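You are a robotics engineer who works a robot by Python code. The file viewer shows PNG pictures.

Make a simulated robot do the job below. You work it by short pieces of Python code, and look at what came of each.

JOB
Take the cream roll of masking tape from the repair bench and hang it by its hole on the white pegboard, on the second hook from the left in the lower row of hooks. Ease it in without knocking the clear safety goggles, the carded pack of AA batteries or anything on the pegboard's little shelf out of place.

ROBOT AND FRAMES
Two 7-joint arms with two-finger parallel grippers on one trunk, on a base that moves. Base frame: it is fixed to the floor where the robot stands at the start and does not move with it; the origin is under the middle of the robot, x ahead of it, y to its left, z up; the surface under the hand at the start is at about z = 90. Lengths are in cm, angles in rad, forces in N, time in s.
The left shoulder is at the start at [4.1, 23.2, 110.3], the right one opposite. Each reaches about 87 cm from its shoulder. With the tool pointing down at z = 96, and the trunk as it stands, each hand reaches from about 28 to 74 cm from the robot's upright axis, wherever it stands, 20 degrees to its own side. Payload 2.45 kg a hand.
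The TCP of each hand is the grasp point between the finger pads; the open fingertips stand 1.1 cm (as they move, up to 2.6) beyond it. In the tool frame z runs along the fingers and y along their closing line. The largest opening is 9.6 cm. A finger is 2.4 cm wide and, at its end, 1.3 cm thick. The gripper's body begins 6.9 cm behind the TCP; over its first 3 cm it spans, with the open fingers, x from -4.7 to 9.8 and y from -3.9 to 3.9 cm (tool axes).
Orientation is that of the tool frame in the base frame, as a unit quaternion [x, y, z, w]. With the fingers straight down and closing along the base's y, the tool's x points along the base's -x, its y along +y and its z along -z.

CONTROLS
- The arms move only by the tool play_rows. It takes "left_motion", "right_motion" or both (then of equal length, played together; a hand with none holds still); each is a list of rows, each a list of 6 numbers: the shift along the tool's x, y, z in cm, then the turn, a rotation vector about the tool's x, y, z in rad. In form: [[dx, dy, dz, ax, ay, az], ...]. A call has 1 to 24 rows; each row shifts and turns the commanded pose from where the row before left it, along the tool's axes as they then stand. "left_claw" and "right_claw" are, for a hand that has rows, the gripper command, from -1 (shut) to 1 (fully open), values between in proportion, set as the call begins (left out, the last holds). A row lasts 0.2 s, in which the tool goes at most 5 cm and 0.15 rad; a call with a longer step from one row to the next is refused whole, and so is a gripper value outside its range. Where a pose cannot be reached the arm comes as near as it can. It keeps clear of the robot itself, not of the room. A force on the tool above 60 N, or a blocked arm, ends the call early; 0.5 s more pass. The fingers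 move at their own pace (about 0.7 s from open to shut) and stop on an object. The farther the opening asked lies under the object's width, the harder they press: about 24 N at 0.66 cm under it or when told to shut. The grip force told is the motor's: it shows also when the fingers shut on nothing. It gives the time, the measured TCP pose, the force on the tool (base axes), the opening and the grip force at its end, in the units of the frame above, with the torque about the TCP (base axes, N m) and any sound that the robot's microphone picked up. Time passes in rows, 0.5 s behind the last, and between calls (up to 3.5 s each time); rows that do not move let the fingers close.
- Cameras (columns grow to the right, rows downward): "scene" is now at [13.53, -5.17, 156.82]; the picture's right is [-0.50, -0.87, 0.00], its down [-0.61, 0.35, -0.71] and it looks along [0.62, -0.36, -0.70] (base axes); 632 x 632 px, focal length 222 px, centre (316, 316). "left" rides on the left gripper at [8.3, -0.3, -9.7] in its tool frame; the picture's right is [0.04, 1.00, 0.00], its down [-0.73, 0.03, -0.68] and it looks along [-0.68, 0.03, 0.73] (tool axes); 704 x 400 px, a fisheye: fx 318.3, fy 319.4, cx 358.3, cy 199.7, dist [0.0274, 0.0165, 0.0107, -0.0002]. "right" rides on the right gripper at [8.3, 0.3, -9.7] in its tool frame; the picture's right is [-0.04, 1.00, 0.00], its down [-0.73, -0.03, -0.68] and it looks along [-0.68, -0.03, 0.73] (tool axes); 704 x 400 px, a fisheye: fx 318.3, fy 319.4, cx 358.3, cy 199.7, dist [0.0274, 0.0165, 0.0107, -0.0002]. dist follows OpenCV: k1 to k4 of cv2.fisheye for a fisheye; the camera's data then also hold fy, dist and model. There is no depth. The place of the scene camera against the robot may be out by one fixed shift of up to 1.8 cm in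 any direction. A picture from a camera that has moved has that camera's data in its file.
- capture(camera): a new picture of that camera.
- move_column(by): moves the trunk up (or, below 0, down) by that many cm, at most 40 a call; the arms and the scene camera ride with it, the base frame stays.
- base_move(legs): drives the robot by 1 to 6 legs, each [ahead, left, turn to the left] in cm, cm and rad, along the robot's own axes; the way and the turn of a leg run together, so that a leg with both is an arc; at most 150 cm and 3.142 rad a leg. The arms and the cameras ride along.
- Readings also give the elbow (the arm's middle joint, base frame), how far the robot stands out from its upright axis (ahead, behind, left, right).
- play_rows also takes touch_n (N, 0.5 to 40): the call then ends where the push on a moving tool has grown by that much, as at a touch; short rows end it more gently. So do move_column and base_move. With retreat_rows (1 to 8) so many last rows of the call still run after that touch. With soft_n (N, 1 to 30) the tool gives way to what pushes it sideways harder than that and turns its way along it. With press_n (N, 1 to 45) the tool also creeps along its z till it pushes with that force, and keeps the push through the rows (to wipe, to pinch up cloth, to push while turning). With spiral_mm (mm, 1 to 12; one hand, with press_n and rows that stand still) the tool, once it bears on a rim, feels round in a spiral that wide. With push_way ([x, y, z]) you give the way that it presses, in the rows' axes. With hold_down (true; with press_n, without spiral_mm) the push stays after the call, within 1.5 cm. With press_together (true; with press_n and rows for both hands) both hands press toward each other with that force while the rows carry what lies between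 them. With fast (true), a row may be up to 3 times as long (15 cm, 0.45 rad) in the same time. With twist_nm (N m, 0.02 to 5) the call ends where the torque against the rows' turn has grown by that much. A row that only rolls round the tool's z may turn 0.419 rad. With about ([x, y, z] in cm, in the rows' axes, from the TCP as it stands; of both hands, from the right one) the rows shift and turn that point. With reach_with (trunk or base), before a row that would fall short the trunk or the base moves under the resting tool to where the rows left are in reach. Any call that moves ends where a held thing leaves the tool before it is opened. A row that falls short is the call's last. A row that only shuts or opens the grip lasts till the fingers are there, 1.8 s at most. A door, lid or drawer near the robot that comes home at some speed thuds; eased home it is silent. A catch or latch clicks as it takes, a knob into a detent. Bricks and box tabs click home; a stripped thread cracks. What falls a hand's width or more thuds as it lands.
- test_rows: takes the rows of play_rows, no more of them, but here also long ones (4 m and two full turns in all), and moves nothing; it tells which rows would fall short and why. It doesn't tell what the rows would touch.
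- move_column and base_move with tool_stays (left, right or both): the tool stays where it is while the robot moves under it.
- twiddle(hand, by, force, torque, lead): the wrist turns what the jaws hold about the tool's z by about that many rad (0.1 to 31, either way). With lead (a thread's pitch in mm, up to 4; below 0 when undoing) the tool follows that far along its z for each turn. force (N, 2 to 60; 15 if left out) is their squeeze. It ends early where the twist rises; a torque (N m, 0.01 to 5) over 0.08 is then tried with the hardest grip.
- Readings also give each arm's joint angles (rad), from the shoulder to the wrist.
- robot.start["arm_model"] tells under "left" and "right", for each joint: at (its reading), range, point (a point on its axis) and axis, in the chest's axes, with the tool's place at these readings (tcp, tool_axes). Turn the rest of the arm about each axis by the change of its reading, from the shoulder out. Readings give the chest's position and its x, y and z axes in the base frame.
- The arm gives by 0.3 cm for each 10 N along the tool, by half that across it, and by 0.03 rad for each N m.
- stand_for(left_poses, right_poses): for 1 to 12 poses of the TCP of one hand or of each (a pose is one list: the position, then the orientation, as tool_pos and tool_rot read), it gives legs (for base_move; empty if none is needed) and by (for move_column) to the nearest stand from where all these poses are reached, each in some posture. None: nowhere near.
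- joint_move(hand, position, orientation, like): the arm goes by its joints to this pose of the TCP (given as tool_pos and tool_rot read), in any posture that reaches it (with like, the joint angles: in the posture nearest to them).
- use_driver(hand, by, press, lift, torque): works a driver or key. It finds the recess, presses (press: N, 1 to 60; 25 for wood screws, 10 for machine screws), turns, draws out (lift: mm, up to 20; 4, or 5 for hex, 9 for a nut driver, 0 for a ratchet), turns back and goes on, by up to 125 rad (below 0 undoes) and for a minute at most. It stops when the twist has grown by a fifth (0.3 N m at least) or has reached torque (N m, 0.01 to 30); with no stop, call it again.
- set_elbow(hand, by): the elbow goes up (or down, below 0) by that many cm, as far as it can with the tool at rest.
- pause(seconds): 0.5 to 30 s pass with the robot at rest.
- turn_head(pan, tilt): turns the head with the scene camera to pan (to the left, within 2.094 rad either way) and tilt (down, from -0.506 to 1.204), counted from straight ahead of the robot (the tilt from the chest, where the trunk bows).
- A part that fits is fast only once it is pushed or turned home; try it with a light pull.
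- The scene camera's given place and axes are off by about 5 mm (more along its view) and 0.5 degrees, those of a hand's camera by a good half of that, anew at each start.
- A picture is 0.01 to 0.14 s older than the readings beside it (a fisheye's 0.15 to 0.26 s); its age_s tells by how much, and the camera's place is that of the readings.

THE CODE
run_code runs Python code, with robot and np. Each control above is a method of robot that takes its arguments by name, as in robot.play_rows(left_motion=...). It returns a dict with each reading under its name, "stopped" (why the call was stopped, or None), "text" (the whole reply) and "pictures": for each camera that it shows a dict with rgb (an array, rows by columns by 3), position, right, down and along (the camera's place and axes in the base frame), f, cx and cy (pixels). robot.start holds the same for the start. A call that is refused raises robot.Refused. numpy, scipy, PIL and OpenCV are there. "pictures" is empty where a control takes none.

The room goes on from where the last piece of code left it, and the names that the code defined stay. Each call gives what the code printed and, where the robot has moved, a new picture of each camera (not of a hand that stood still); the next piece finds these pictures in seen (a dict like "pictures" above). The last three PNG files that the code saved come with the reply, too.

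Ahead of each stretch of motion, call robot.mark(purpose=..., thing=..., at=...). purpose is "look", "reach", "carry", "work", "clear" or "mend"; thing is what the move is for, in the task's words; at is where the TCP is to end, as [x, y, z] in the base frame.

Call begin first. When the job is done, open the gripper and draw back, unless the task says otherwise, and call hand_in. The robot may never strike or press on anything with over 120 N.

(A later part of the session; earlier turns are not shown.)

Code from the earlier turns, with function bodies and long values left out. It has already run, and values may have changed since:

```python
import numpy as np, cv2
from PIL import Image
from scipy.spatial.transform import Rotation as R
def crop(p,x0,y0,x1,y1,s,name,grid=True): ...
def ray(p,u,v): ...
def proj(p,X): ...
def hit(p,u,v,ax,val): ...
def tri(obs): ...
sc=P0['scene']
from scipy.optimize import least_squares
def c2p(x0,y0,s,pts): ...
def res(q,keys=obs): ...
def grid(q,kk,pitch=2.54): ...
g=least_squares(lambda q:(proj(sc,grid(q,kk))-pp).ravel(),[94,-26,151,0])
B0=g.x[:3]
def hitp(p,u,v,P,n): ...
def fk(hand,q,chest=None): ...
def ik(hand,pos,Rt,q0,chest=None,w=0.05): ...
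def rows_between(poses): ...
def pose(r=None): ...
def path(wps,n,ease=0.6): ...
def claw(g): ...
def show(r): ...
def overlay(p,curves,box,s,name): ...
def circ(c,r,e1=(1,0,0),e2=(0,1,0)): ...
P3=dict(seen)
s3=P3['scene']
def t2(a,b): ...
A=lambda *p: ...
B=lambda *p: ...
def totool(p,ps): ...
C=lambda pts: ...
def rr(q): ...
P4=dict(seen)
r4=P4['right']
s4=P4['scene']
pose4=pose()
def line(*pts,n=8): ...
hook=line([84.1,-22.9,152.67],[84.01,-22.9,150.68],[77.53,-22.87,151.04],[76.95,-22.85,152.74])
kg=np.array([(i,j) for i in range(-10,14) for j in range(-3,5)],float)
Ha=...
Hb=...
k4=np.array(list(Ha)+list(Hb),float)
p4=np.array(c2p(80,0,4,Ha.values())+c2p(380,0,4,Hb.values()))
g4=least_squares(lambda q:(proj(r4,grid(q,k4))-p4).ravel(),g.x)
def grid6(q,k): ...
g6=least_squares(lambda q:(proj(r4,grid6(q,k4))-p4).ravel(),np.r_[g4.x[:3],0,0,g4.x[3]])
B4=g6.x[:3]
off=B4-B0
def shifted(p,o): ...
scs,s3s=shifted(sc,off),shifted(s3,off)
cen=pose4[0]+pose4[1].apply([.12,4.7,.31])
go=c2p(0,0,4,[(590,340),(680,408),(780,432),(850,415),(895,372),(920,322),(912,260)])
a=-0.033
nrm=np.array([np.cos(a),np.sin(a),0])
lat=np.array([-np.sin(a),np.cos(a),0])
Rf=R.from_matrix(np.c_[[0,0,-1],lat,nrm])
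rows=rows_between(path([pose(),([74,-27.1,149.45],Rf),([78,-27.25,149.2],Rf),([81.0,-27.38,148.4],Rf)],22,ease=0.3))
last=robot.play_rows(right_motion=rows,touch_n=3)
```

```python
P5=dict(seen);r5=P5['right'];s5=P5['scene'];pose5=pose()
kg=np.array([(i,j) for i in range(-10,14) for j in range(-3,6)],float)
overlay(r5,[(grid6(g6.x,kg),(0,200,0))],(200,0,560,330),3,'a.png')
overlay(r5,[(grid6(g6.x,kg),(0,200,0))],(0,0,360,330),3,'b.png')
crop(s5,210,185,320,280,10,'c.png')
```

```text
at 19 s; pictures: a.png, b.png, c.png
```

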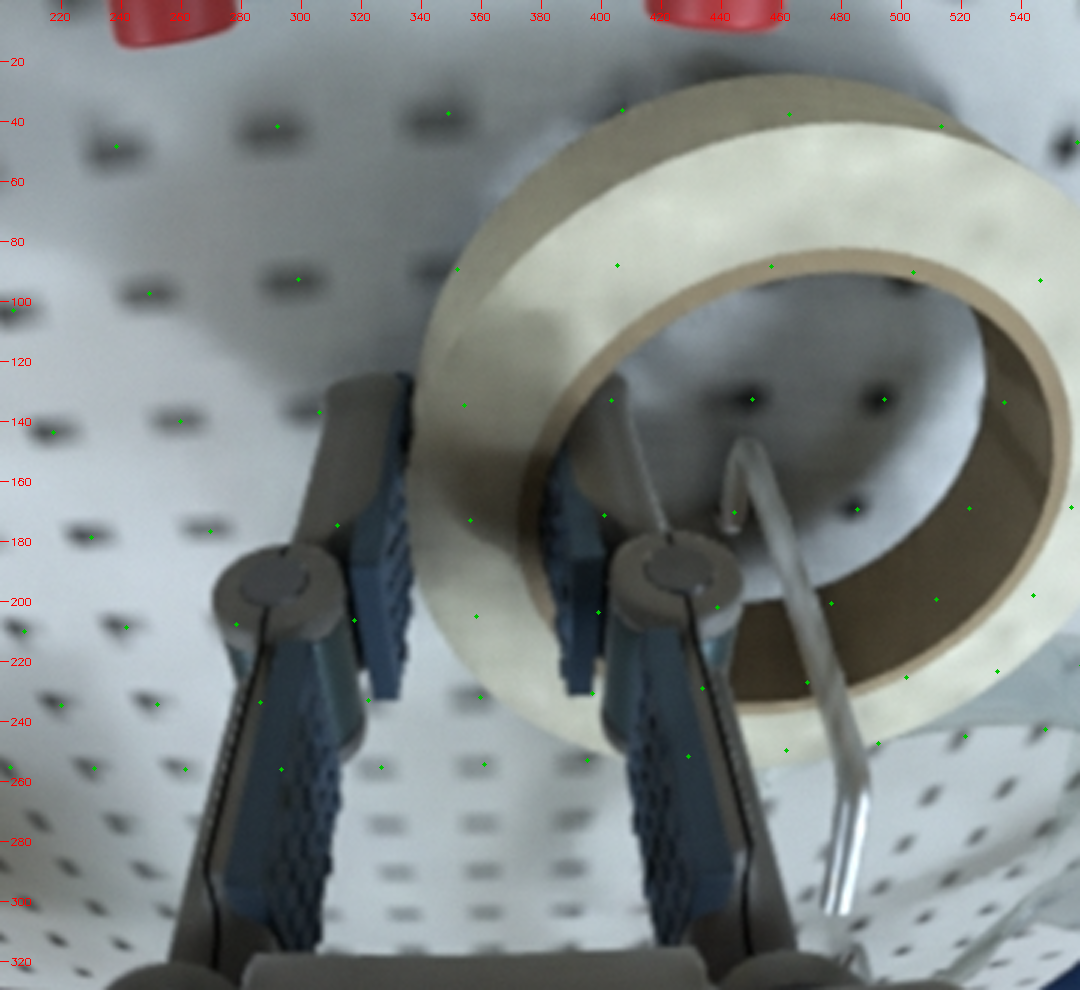

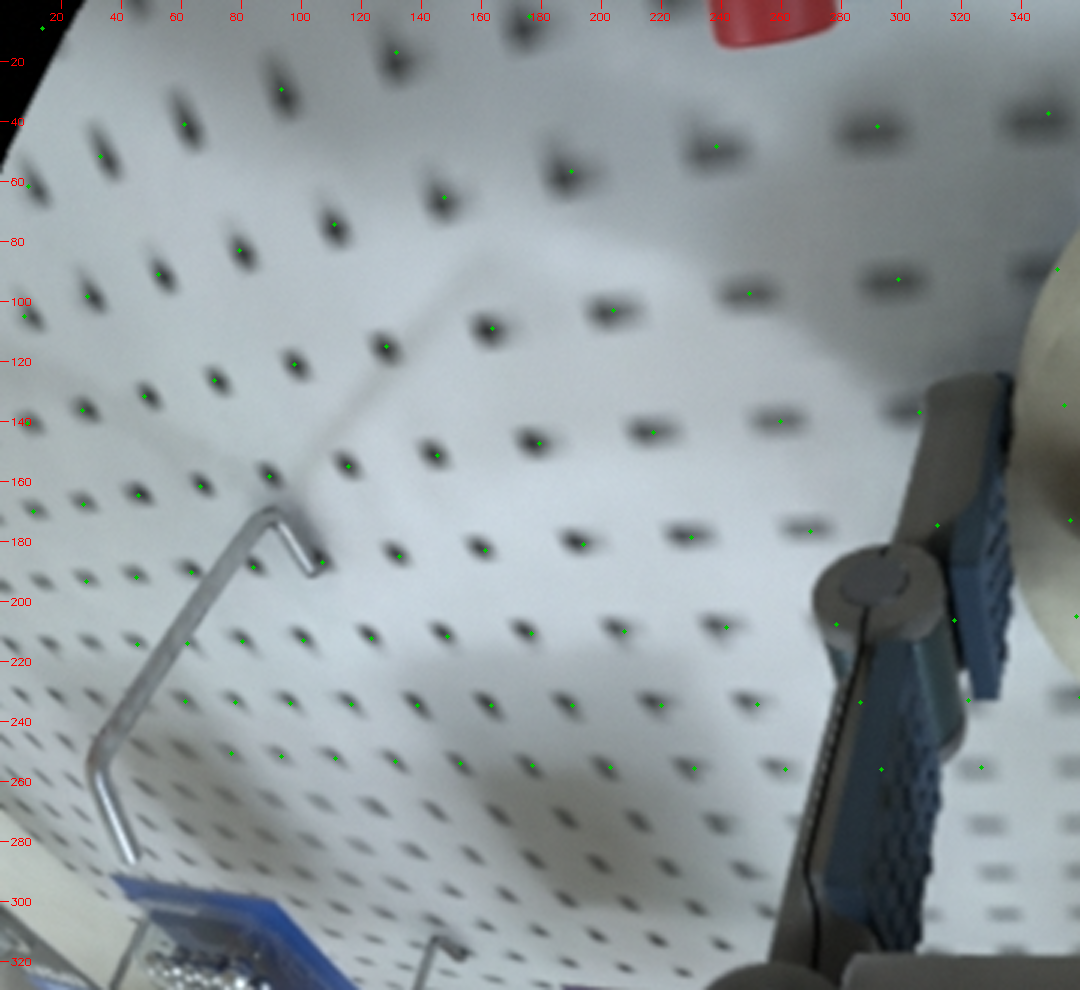

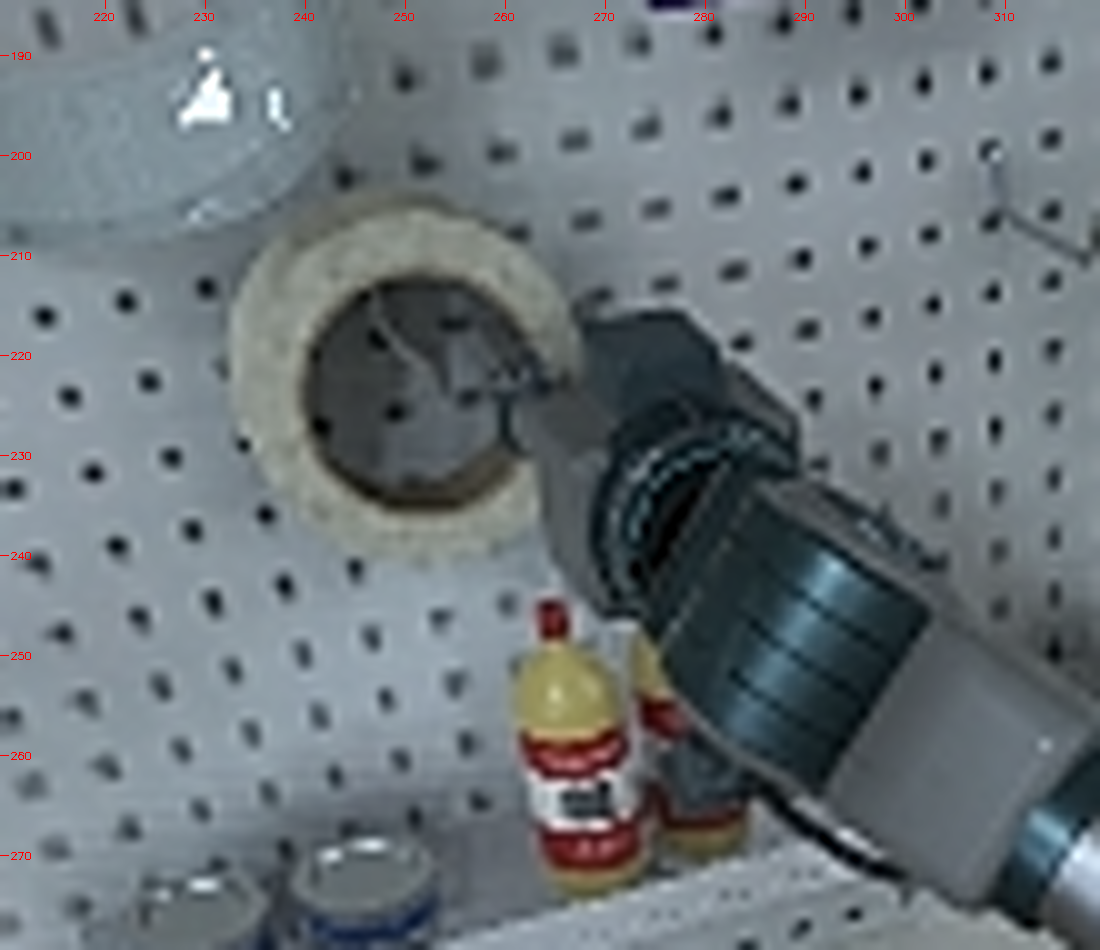

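```python
D=lambda *p:c2p(200,0,3,[p])[0]
T,e=tri([(r4,*c2p(380,0,4,[(226,468)])[0]),(r5,*D(836,913))]);print('tip hand only',T,e)
print('tip all',tri([(scs,*A(335,275)),(s3s,*B(523,402)),(r4,*c2p(380,0,4,[(226,468)])[0]),(r5,*D(836,913))]))
print('bend',tri([(scs,*A(343,356)),(s3s,*B(530,464)),(r5,*D(853,790))]))
print('root',tri([(scs,*A(283,350)),(s3s,*B(460,395)),(r5,*D(748,452))]))
print('in plane',[hitp(r5,*D(*p),B4,lat) for p in [(730,530),(748,452),(853,790),(836,913)]])
print('h3',[hitp(r5,u,v,B4-lat*9*2.54,lat) for u,v in c2p(0,0,3,[(313,574),(268,514),(97,762),(132,862)])])
print('cap1',tri([(scs,*A(473,683)),(s3s,*B(660,728)),(r5,*D(716,22))]))
print('cap2',tri([(scs,*A(600,662)),(s3s,*B(803,682)),(r5,*D(174,33))]))
print('cap1 edges',hit(r5,*D(645,8),0,79.9),hit(r5,*D(786,15),0,79.9))
print('cap2 edges',hit(r5,*D(112,25),0,80.6),hit(r5,*D(236,10),0,80.6))
print('ring faces',pose5[0]+pose5[1].apply([[.12,4.7,.31],[.12,4.7,2.89]]))
print('camera',r5['position'])
```

```text
tip hand only [ 77.61 -22.5  151.79] [0.16734693672676243, 0.16734693672676196]
tip all (array([ 77.65, -22.52, 151.81]), [0.12852492741991797, 0.14921832426890236, 0.1898473587770702, 0.14746824061761338])
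bend (array([ 78.46, -22.64, 150.04]), [0.15260777690870492, 0.06413416115214295, 0.09851966987306324])
root (array([ 85.35, -22.81, 149.59]), [0.18360518258884326, 0.06045079485000875, 0.13947477702898908])
in plane [array([ 86.1 , -22.81, 152.03]), array([ 85.76, -22.8 , 149.96]), array([ 78.68, -22.56, 150.45]), array([ 77.79, -22.53, 152.18])]
h3 [array([ 84.7 , -45.64, 151.48]), array([ 84.52, -45.63, 149.54]), array([ 77.81, -45.41, 149.95]), array([ 76.85, -45.38, 151.76])]
cap1 (array([ 79.81, -25.23, 141.59]), [0.05683949626601886, 0.023259341579021795, 0.03603362969477322])
cap2 (array([ 80.47, -29.92, 141.57]), [0.08707322682431333, 0.021903997721030015, 0.07010071883968821])
cap1 edges [ 79.9  -25.83 141.54] [ 79.9  -24.63 141.54]
cap2 edges [ 80.6  -30.63 141.45] [ 80.6  -29.41 141.48]
ring faces [[ 81.61 -22.8  148.58]
 [ 84.18 -22.87 148.57]]
camera [ 71.54 -26.93 140.4 ]
at 19 s; pictures: none, as the robot has not moved
```

```python
p0,r0=pose()
steps=np.cumsum([0,.3,.45,.45,.35,.25,.15,.1,.1,.1,.1,.1,.1,.1])
rows=rows_between([(p0+[0,0.06*min(s,1),-s],r0) for s in steps])
last=robot.play_rows(right_motion=rows,touch_n=2);show(last);print([l for l in last['text'].split('\n') if 'sound' in l])
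```

```text
{'stopped': "stopped in row 11 (right hand): the force on the tool changed by as much as was asked; the commanded pose now lies on the row's line, as far along as the tool got", 'time': 21.7, 'right_tool_pos': [81.29, -27.5, 146.44], 'right_tool_rot': [0.01, 0.707, -0.01, 0.707], 'right_force': [-0.3, -0.2, 1.3], 'right_ft_torque': [0.01, 0.04, -0.01], 'right_finger_gap': 1.87, 'right_finger_force': 24.1, 'right_joint angles': [1.642, 0.55, -1.216, 1.086, -2.745, 0.649, -2.21], 'right_elbow': [32.62, -38.88, 135.42], 'chest position': [0.58, -0.08, 132.46]}
[]
at 22 s; pictures: scene, right
```

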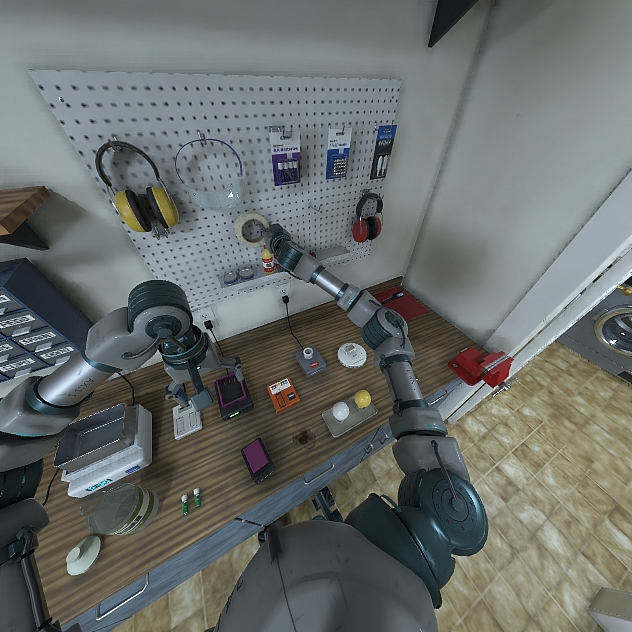

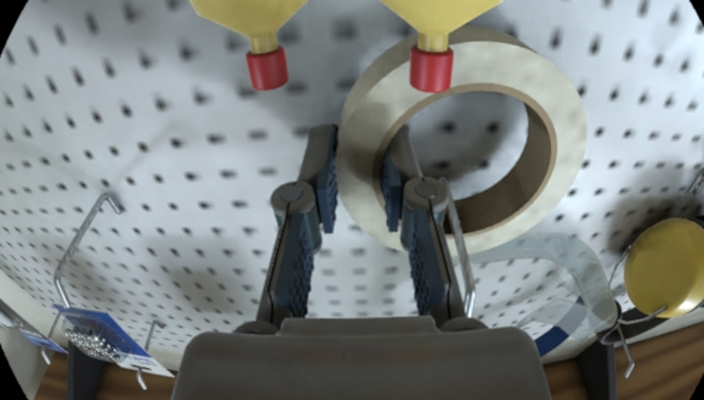

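```python
P6=dict(seen)
p0,r0=pose();end=p0+r0.apply([0,0,-17])
robot.mark(purpose='clear',thing='cream roll of masking tape',at=[float(x) for x in end])
last=robot.play_rows(right_motion=[[0]*6],right_claw=claw(3.9));show(last)
if last['stopped'] is None and last['right_finger_gap']>3.3 and np.linalg.norm(last['right_force'])<4:
    last=robot.play_rows(right_motion=[[0,0,-d,0,0,0] for d in [.5,.9,1.3,1.8,2.3,2.7,2.7,2.3,1.6,.9]]);show(last)
print([l for l in last['text'].split('\n') if 'sound' in l])
```

```text
{'stopped': None, 'time': 22.5, 'right_tool_pos': [81.15, -27.27, 146.45], 'right_tool_rot': [0.01, 0.707, -0.009, 0.707], 'right_force': [-0.2, 0.3, 0.2], 'right_ft_torque': [0.0, -0.01, 0.01], 'right_finger_gap': 3.87, 'right_finger_force': 0.1, 'right_joint angles': [1.644, 0.55, -1.216, 1.086, -2.745, 0.651, -2.208], 'right_elbow': [32.74, -38.83, 135.67], 'chest position': [0.58, -0.07, 132.46]}
{'stopped': None, 'time': 24.9, 'right_tool_pos': [64.01, -26.88, 146.61], 'right_tool_rot': [0.01, 0.707, -0.009, 0.707], 'right_force': [-0.5, -0.2, -0.2], 'right_ft_torque': [0.01, 0.01, 0.0], 'right_finger_gap': 3.87, 'right_finger_force': 0.1, 'right_joint angles': [1.581, 0.925, -1.147, 1.902, -2.765, 1.084, -2.03], 'right_elbow': [25.08, -49.0, 134.2], 'chest position': [0.56, -0.24, 132.4]}
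[]
at 25 s; pictures: scene, right
```

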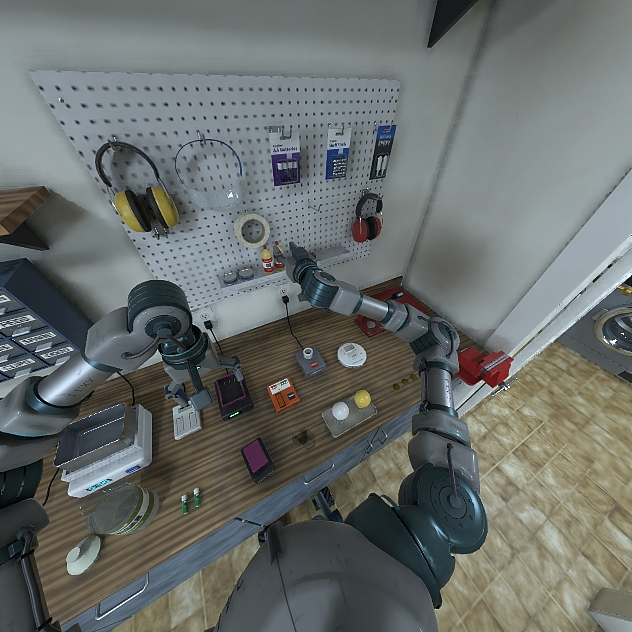

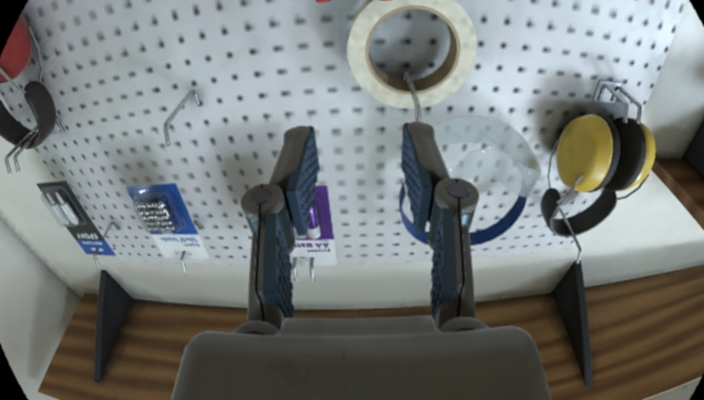

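```python
P7=dict(seen)
s8=robot.capture(camera='scene')['pictures']['scene'];r8=robot.capture(camera='right')['pictures']['right']
up=lambda im,s:cv2.resize(im,None,fx=s,fy=s,interpolation=cv2.INTER_CUBIC)
Image.fromarray(np.hstack([up(p['rgb'][115:300,165:335],4) for p in (s3,s8)])).save('a.png')
Image.fromarray(np.hstack([up(p['rgb'][0:160,320:500],4) for p in (P7['right'],r8)])).save('b.png')
```

```text
at 25 s; pictures: a.png, b.png
```

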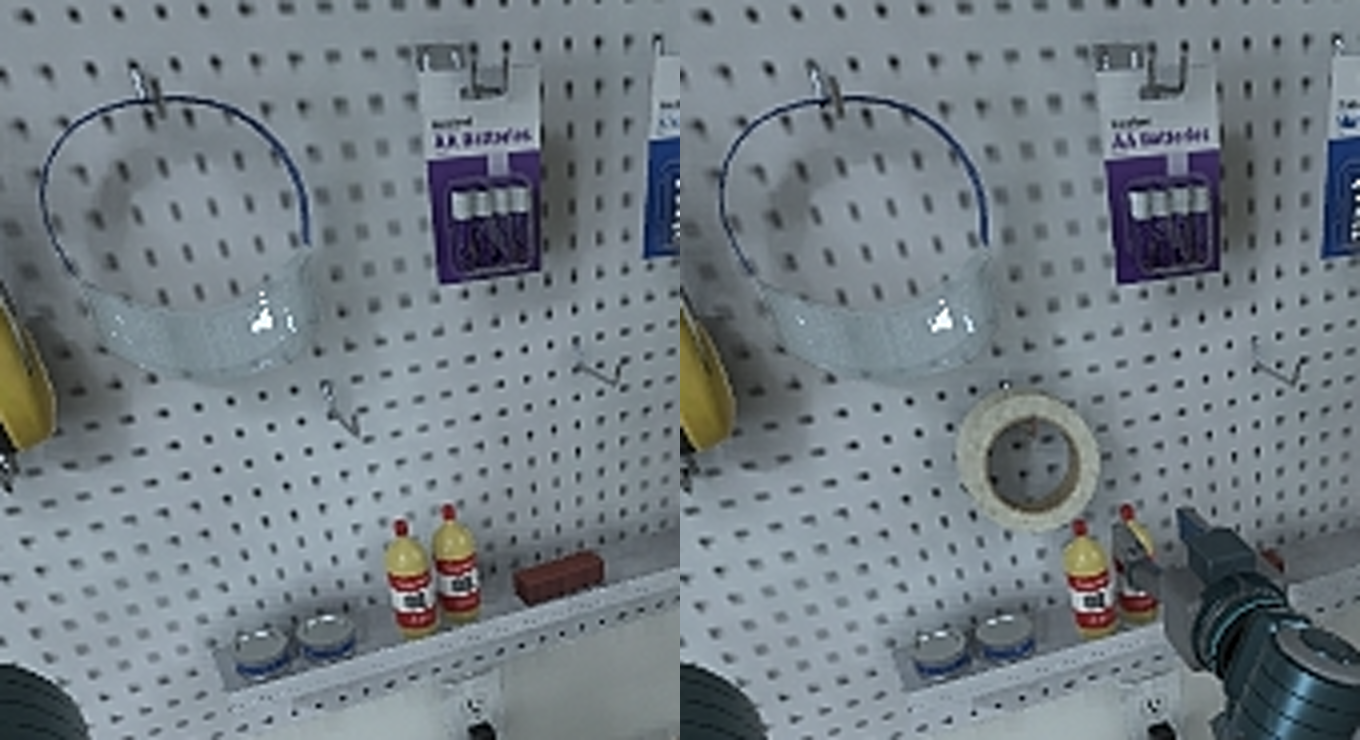

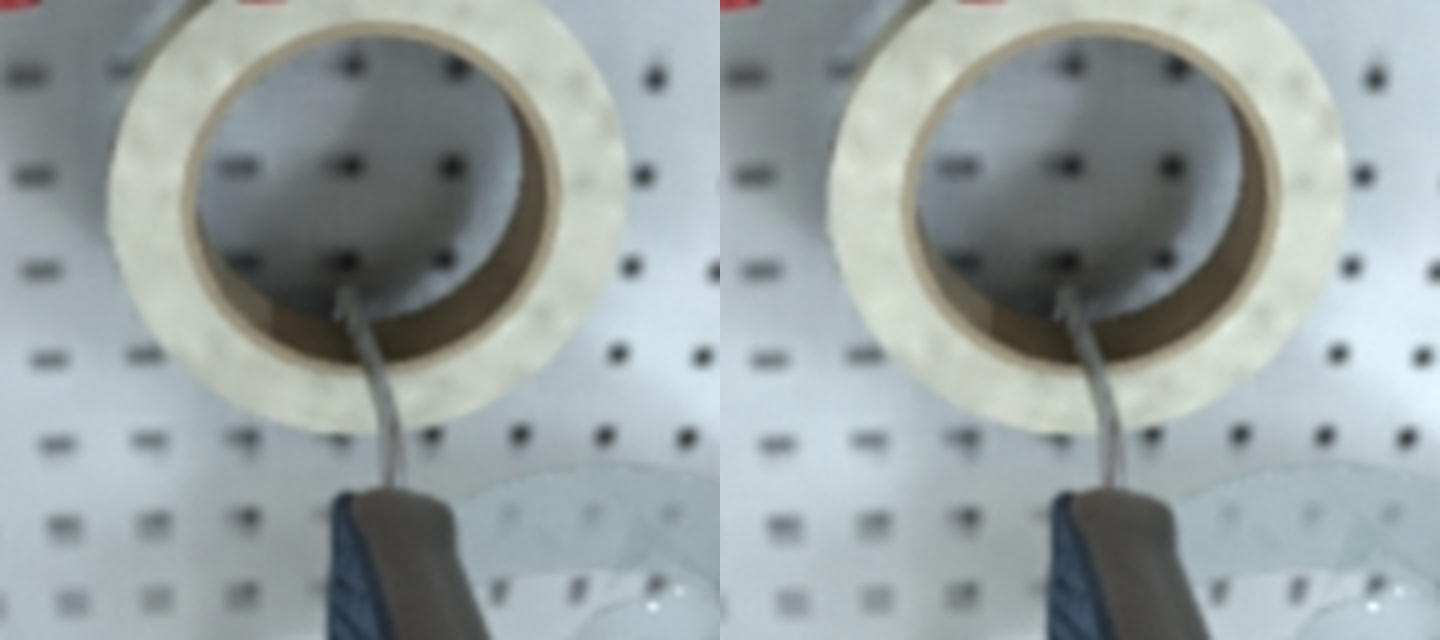

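Request:
hand_in()

```text
Handed in.
```

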